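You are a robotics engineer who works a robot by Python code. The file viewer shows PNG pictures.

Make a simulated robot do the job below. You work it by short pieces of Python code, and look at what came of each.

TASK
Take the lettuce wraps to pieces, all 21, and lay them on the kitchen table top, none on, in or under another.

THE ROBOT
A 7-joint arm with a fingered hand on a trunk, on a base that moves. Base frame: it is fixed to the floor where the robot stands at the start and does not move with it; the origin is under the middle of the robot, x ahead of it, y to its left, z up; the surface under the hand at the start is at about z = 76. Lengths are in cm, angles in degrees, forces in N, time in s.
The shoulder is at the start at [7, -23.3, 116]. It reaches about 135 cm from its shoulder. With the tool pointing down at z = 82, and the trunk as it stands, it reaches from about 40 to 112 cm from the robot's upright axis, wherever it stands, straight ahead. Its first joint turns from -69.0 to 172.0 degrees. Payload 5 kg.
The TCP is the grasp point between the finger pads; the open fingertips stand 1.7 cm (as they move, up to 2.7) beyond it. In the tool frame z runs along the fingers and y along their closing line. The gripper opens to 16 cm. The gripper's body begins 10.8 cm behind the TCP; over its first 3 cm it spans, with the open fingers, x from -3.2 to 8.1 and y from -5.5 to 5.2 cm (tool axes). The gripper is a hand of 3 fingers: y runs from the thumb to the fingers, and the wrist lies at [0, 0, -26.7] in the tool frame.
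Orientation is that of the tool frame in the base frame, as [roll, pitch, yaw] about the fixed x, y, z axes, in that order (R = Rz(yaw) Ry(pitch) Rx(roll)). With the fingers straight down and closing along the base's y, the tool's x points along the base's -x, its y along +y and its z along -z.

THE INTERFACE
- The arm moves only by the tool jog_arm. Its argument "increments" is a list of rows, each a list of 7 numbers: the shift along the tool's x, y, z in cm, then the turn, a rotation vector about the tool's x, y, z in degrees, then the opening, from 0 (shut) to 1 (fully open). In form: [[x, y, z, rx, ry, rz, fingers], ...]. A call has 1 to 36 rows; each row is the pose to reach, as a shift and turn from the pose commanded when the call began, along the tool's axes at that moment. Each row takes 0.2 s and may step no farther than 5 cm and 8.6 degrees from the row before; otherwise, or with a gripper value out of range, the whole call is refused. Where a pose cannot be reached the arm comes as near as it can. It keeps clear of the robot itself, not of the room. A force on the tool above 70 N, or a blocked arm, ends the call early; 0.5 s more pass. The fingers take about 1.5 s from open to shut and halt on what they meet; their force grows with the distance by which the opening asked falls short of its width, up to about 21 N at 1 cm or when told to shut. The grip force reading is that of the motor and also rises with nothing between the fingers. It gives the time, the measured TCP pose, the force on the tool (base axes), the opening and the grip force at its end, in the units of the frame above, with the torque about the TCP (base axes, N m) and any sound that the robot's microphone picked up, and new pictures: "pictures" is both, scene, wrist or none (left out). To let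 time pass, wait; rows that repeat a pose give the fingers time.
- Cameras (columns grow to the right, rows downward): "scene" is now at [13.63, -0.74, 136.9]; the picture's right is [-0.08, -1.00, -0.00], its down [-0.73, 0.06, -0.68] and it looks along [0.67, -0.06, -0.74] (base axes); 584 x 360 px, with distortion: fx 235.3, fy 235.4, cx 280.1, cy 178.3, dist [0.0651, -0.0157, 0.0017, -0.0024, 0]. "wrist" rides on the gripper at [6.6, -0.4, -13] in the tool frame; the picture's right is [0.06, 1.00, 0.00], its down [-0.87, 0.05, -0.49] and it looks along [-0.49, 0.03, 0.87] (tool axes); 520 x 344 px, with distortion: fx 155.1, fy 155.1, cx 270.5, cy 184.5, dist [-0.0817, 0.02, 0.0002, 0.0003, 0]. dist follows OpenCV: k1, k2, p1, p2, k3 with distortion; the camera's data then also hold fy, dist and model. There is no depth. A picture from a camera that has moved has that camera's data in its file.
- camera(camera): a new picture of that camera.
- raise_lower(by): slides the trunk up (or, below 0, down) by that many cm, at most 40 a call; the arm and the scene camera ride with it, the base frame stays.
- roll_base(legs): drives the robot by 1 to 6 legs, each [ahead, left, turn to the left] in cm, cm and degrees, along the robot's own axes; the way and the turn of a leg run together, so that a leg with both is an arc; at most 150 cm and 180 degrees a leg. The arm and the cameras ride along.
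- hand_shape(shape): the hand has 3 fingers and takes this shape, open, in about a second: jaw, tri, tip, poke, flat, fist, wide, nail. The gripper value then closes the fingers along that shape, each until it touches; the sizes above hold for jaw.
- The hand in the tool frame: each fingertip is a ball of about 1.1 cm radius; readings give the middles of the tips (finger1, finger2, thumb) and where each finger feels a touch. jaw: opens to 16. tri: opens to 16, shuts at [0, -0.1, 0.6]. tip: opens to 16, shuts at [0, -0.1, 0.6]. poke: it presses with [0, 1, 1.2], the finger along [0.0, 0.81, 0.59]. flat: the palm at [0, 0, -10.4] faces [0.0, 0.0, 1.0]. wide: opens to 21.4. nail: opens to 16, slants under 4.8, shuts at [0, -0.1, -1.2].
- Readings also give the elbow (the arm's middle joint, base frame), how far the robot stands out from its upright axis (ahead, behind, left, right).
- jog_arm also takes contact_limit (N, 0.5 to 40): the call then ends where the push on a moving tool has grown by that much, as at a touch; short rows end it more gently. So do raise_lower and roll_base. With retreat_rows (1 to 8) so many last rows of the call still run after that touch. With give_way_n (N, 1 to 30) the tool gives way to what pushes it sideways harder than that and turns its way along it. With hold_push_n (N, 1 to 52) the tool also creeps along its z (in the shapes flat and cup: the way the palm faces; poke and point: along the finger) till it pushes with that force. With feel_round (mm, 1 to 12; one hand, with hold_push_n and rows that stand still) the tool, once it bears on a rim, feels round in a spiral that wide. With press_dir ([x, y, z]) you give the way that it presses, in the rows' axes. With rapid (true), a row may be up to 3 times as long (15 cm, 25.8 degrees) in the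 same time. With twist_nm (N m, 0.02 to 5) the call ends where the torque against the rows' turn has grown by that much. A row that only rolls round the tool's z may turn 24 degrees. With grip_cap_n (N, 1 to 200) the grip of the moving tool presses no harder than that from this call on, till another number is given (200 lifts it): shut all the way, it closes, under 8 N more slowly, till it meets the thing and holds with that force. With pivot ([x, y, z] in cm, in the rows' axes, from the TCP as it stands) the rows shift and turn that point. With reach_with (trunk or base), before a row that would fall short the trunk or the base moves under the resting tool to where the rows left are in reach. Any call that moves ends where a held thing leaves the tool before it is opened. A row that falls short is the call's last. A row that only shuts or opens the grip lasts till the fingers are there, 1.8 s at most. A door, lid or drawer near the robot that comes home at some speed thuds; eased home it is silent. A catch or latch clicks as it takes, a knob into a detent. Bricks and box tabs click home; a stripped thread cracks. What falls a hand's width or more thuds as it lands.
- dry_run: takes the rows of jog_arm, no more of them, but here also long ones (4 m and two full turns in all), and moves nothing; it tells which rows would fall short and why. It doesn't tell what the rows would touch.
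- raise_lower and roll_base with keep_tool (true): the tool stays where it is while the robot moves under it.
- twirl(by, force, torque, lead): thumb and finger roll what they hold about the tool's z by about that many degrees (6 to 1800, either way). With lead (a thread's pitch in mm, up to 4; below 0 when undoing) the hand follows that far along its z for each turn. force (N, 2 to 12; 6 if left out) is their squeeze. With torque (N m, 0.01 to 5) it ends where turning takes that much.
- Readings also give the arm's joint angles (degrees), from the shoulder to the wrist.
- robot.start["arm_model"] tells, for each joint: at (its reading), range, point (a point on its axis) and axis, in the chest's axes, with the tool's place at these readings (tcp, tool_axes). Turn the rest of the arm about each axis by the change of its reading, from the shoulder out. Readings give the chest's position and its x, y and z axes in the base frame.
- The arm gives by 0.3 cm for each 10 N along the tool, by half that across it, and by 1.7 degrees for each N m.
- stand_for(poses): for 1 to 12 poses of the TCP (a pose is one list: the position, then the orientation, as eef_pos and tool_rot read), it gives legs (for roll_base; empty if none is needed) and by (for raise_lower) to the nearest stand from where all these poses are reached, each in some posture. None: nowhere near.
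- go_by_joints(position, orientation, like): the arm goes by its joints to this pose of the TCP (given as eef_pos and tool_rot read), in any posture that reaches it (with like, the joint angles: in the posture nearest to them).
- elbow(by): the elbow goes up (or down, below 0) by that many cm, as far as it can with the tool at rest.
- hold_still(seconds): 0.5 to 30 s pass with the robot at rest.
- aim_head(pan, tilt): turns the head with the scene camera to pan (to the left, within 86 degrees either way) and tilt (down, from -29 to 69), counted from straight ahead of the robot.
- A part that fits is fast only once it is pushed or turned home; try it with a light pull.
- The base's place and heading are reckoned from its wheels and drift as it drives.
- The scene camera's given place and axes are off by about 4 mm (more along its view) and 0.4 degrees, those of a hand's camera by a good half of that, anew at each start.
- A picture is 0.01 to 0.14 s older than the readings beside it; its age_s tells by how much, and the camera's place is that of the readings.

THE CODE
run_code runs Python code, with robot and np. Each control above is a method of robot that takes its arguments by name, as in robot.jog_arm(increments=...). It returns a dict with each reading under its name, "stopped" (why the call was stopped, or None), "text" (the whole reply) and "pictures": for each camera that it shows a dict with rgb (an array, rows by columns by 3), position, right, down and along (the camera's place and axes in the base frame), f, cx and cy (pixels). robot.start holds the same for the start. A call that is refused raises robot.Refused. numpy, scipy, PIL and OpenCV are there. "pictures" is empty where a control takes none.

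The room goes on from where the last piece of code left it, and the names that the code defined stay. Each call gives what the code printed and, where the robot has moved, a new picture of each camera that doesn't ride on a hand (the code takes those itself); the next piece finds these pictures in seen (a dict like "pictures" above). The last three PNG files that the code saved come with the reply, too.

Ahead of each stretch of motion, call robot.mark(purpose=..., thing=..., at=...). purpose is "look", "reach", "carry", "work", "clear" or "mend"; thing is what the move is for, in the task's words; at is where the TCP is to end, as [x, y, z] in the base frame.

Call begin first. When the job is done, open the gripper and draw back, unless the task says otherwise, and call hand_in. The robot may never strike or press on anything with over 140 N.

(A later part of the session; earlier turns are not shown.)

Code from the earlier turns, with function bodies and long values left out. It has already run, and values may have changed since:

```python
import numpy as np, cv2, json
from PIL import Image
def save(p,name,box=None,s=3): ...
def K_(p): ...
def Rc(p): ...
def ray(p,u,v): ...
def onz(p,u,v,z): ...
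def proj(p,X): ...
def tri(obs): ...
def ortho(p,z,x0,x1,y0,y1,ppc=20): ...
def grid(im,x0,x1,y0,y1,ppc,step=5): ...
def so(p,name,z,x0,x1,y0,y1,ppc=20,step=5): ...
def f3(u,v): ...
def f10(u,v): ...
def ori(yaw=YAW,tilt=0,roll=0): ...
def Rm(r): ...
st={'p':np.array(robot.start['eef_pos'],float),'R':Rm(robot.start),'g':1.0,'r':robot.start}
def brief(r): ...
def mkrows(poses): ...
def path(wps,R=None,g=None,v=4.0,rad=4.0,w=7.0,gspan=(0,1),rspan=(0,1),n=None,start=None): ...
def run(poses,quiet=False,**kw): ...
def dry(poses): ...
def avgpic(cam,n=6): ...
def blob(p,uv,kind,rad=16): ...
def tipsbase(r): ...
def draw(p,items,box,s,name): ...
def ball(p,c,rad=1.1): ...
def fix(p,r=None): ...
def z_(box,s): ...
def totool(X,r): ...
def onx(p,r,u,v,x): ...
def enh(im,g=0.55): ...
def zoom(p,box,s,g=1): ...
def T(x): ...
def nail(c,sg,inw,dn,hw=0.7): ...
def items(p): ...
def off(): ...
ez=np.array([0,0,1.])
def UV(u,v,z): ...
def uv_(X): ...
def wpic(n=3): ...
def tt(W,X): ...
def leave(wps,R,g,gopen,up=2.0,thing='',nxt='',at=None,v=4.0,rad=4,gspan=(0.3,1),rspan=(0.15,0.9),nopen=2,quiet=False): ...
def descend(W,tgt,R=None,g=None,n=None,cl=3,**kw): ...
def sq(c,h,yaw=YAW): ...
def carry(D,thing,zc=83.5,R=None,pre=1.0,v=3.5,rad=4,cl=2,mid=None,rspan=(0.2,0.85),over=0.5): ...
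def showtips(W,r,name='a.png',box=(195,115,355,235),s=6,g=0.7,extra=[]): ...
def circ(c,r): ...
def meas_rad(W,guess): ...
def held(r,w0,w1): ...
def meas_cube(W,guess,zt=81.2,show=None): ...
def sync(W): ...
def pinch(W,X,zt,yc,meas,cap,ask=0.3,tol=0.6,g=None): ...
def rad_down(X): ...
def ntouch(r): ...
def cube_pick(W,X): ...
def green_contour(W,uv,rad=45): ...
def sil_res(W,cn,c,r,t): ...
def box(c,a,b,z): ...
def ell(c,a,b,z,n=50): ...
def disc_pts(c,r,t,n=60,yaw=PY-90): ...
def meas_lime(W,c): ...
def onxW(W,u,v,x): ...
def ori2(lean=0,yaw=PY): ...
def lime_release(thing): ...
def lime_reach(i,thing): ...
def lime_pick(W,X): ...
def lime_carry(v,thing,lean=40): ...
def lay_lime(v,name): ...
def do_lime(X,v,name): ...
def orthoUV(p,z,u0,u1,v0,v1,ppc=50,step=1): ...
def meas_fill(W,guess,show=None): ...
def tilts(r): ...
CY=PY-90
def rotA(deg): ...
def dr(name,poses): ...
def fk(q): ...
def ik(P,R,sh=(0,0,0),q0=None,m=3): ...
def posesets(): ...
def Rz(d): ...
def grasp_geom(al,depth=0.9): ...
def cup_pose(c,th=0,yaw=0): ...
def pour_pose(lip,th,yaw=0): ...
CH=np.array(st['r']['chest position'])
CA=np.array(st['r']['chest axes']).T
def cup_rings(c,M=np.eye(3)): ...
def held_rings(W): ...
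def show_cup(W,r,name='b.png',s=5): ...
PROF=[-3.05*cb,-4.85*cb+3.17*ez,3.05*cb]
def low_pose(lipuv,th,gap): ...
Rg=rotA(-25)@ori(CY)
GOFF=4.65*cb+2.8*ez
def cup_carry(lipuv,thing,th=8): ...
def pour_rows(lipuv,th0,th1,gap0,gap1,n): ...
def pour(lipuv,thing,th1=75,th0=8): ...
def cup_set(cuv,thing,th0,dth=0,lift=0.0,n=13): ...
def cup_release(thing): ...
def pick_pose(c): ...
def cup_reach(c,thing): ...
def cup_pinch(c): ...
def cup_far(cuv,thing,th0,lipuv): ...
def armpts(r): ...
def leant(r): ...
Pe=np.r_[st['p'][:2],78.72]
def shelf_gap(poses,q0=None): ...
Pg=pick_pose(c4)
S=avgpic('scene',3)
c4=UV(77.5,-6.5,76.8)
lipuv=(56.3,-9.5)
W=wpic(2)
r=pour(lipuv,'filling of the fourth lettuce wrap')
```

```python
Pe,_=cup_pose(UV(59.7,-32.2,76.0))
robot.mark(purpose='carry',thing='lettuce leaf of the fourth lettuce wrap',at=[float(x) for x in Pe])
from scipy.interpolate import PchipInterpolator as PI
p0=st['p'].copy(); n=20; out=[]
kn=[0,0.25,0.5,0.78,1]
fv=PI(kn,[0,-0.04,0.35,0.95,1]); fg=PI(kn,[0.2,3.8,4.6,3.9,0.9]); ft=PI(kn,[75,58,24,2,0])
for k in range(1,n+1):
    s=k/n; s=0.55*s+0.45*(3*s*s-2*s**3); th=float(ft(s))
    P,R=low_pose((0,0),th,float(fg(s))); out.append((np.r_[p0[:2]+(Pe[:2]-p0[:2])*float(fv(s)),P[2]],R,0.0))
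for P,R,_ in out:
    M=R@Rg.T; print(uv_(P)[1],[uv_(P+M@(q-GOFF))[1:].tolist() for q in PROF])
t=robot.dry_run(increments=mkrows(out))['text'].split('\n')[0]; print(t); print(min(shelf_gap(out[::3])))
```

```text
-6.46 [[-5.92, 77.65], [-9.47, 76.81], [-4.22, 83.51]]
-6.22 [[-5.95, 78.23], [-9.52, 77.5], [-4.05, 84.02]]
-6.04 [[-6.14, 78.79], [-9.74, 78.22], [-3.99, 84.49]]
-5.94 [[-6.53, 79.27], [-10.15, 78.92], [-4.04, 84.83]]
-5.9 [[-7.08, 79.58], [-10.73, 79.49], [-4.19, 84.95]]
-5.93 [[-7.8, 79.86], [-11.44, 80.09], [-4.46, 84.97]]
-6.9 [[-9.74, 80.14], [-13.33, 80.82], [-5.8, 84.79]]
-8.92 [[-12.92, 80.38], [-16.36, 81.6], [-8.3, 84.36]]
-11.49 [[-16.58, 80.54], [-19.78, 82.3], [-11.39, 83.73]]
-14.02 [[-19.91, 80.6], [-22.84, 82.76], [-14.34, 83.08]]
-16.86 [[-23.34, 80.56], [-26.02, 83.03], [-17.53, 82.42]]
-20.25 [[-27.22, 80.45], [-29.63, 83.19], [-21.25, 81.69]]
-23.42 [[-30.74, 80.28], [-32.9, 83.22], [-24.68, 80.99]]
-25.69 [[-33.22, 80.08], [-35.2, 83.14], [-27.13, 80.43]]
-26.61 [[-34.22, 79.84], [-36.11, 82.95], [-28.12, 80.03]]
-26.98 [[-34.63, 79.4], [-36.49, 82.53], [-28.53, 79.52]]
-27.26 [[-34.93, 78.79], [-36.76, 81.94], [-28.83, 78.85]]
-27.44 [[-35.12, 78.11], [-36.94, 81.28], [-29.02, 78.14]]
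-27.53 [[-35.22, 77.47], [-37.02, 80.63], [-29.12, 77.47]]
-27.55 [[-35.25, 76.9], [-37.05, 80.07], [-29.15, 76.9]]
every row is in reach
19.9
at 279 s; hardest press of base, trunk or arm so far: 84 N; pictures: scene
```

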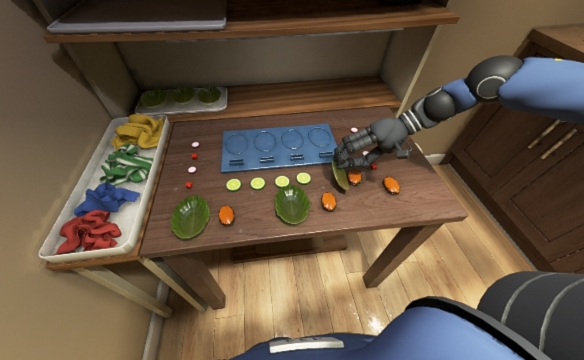

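```python
n=23; out=[]
for k in range(1,n+1):
    s=k/n; s=0.55*s+0.45*(3*s*s-2*s**3); th=float(ft(s))
    P,R=low_pose((0,0),th,float(fg(s))); out.append((np.r_[p0[:2]+(Pe[:2]-p0[:2])*float(fv(s)),P[2]],R,0.0))
r=run(out); assert r['stopped'] is None and not leant(r)
r=run(path([Pe-0.1*ez],n=3),contact_limit=2); tilts(r); assert not leant(r)
W=wpic(2); show_cup(W,r,'c.png',s=4)
```

```text
t 284.2 pos [55.46, -34.97, 79.92] rot [-154.7, -0.2, 171.8] F [1.0, -0.7, 0.1] w 0.02 gf 10.2 stop None
    fingertips: [[1.47, 1.11, 0.59], [-1.55, 0.98, 0.6], [-0.06, -1.08, 0.37]]
    touch: [[1.5, 0.18, 0.48], [-1.49, 0.11, 0.6], [-0.01, -0.15, 0.4]]
    joints allow a turn about the tool's z of: [100.0, -240.0]
    hardest press of base, trunk or arm so far: 84 N
    q [128.0, 53.9, -146.0, 125.6, -82.8, -4.3, 70.4] elbow [36.45, -49.01, 134.6]
t 285.1 pos [55.53, -34.84, 78.73] rot [-154.8, -0.2, 171.8] F [-0.1, 0.0, -0.1] w 0.02 gf 9.7 stop None
    fingertips: [[1.47, 1.11, 0.59], [-1.55, 0.98, 0.6], [-0.06, -1.08, 0.37]]
    touch: [[1.41, 0.18, 0.43], [-1.49, 0.12, 0.59], [-0.01, -0.07, 0.35]]
    joints allow a turn about the tool's z of: [100.0, -240.0]
    hardest press of base, trunk or arm so far: 84 N
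    q [126.7, 53.8, -146.0, 125.3, -82.2, -5.3, 70.7] elbow [36.67, -48.94, 134.01]
tilts [(-10, np.float64(0.95)), (-1, np.float64(0.86)), (-1, np.float64(1.01))]
at 285 s; hardest press of base, trunk or arm so far: 84 N; pictures: scene, c.png
```

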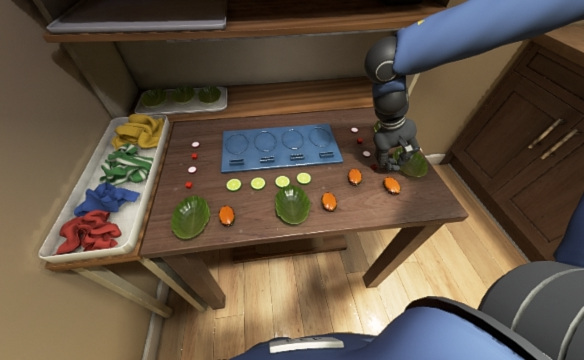

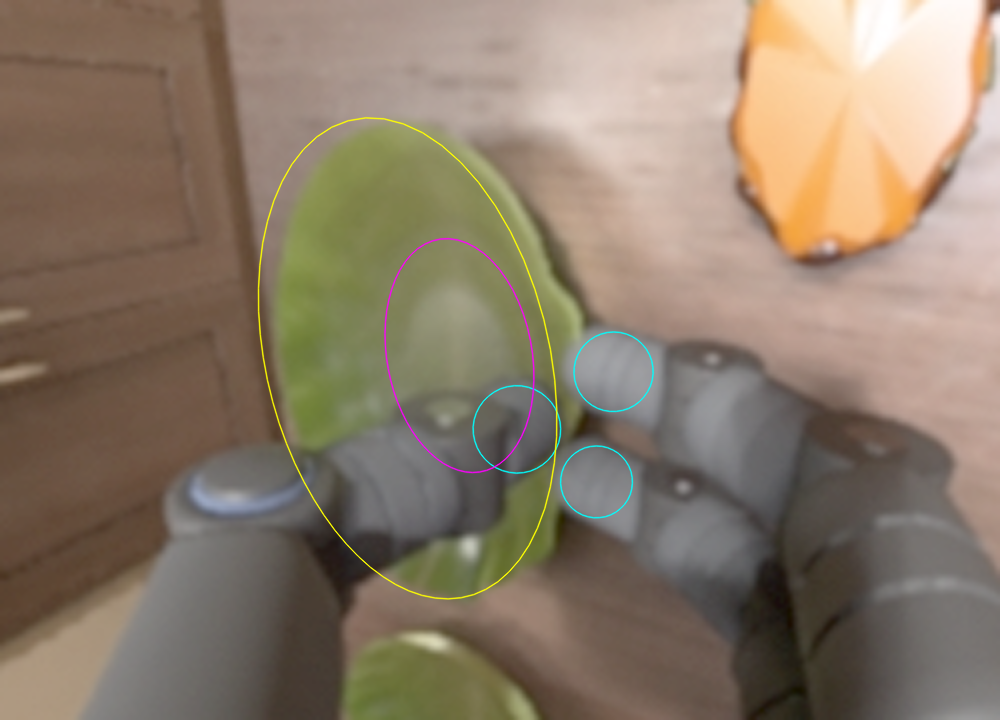

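```python
p,R=st['p'].copy(),st['R']; g=1.2/16; E=UV(62,-14,102)
robot.mark(purpose='clear',thing='lettuce leaf of the fourth lettuce wrap',at=[float(x) for x in E])
ps=[(p+0.1*ez,R,g)]+path([p-8*R[:,2],E],ori(CY),1.0,start=(p+0.1*ez,R,g),rspan=(0.2,1),gspan=(0.35,0.95),v=3.5)
t=robot.dry_run(increments=mkrows(ps))['text'].split('\n')[0]; print(t); assert t.startswith('every')
r=run(ps)
import time; time.sleep(1)
W=wpic(4); S=avgpic('scene',5)
Image.fromarray(orthoUV(S,76.8,36,96,-45,52,15,5)).save('a.png')
Image.fromarray(orthoUV(W,77.5,36,96,-45,52,15,5)).save('b.png')
save(S,'c.png',s=2.6)
```

```text
every row is in reach
t 289.0 pos [59.47, -21.61, 101.89] rot [-179.6, 0.0, 171.5] F [-0.1, 0.4, 0.0] w 14.15 gf 0.0 stop None
    fingertips: [[1.42, 8.66, 0.66], [-1.51, 8.71, 0.76], [0.04, -8.86, 0.47]]
    joints allow a turn about the tool's z of: [100.0, -230.0]
    hardest press of base, trunk or arm so far: 84 N
    q [145.4, 56.8, -132.3, 123.1, -81.6, 26.1, 65.8] elbow [27.85, -50.47, 141.65]
at 289 s; hardest press of base, trunk or arm so far: 84 N; pictures: scene, a.png, b.png, c.png
```

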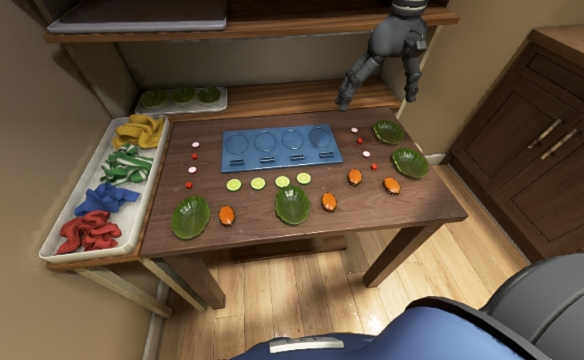

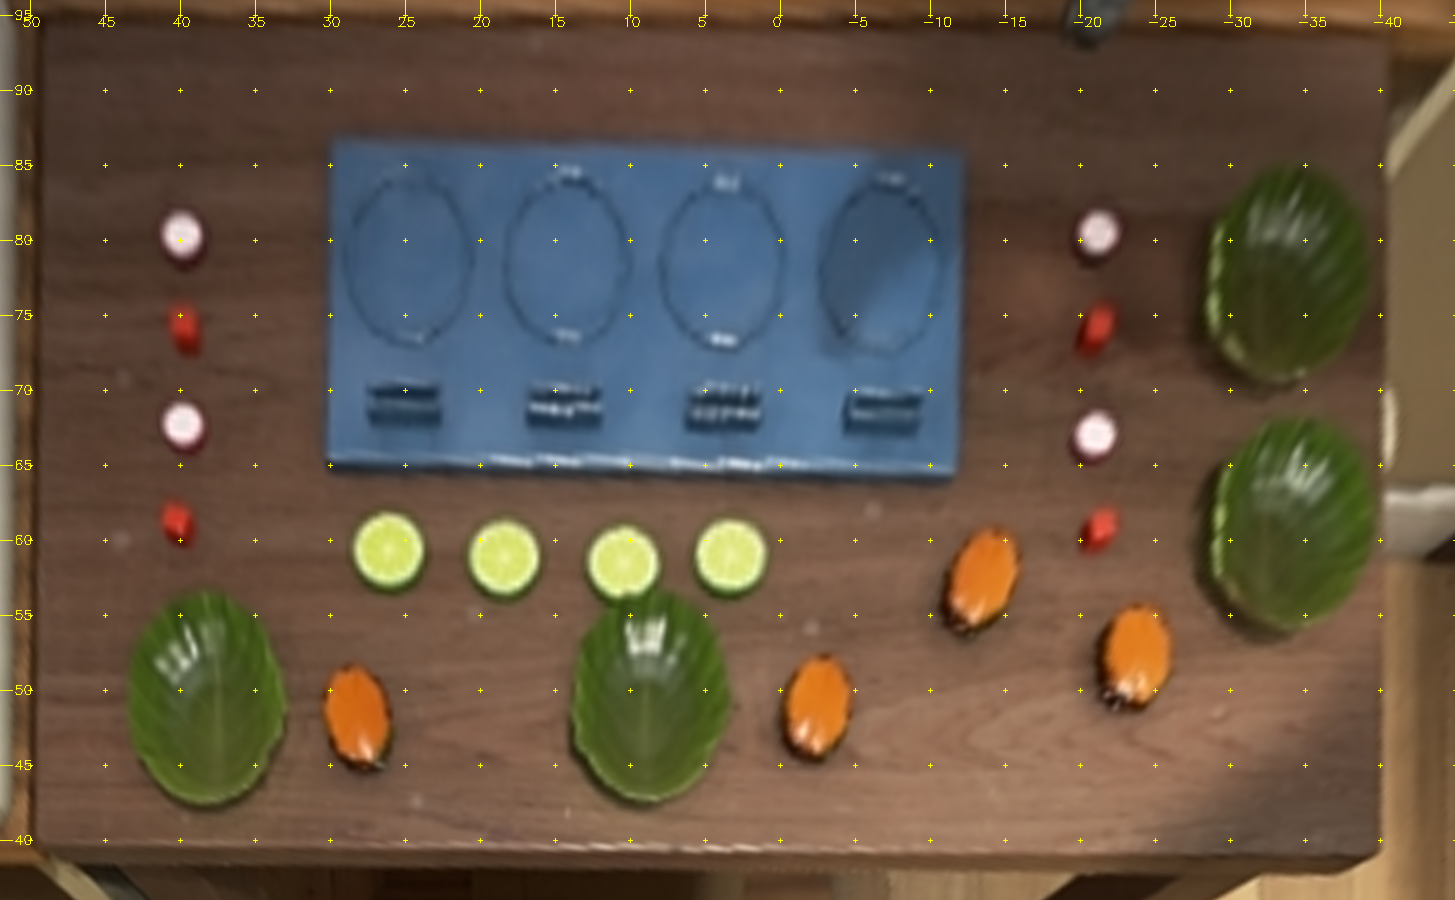

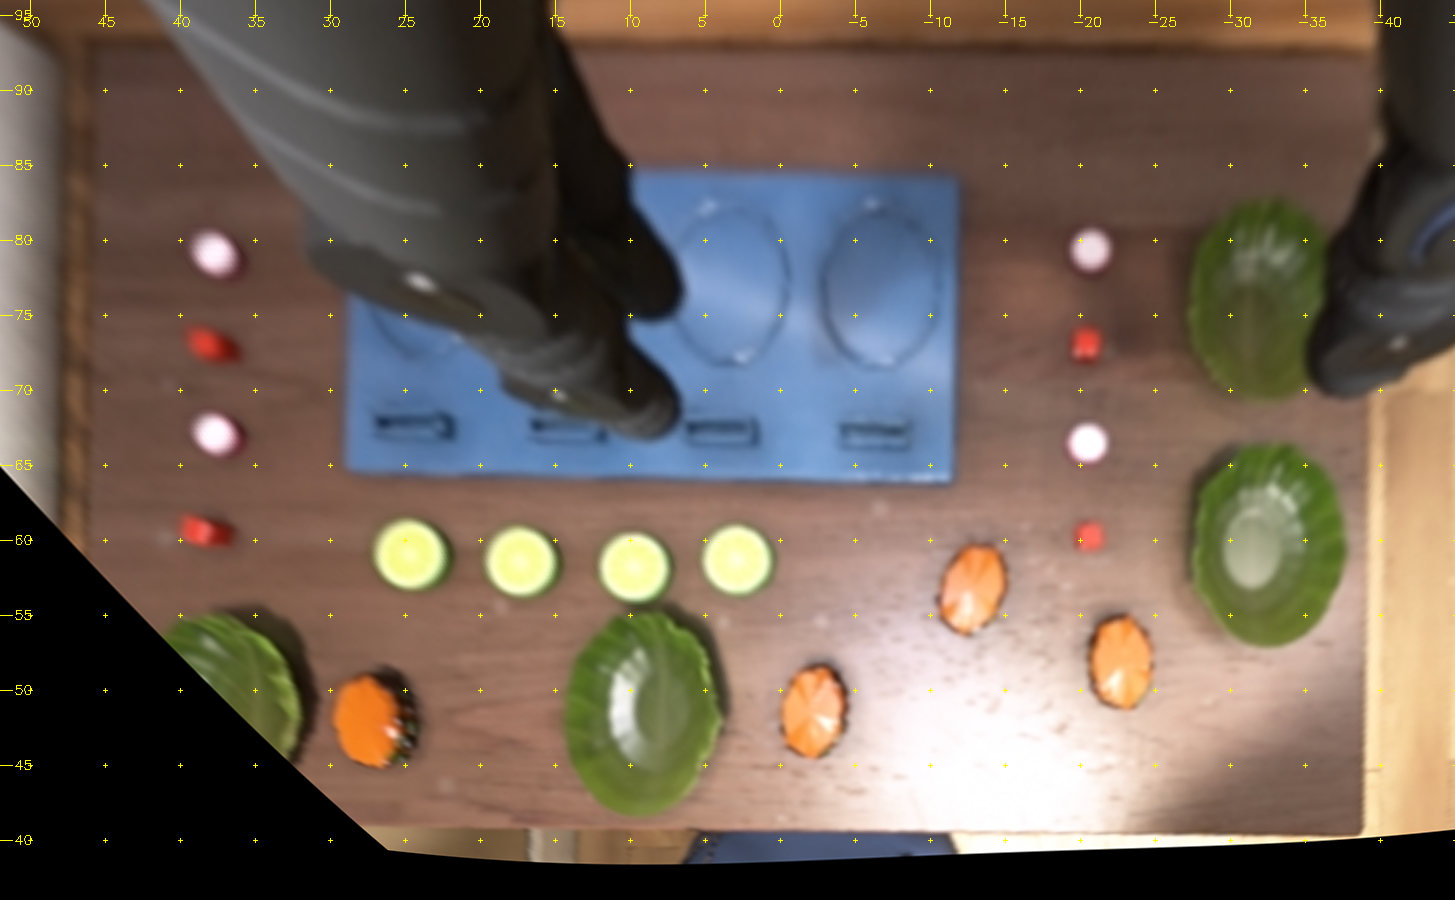

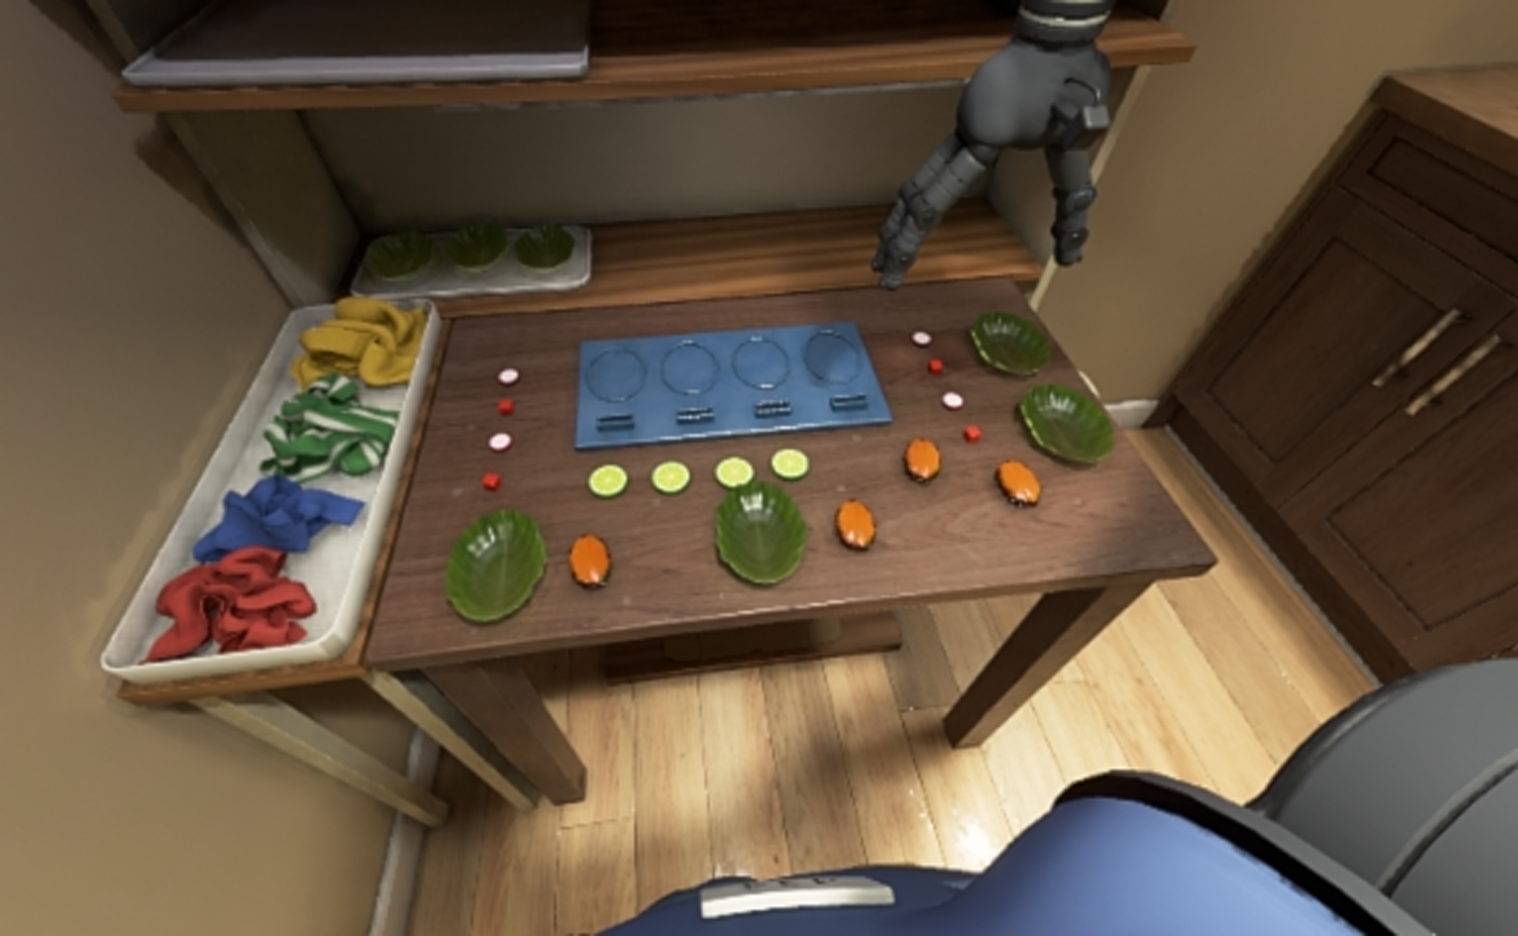

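Request:
hand_in()

```text
Handed in.
```

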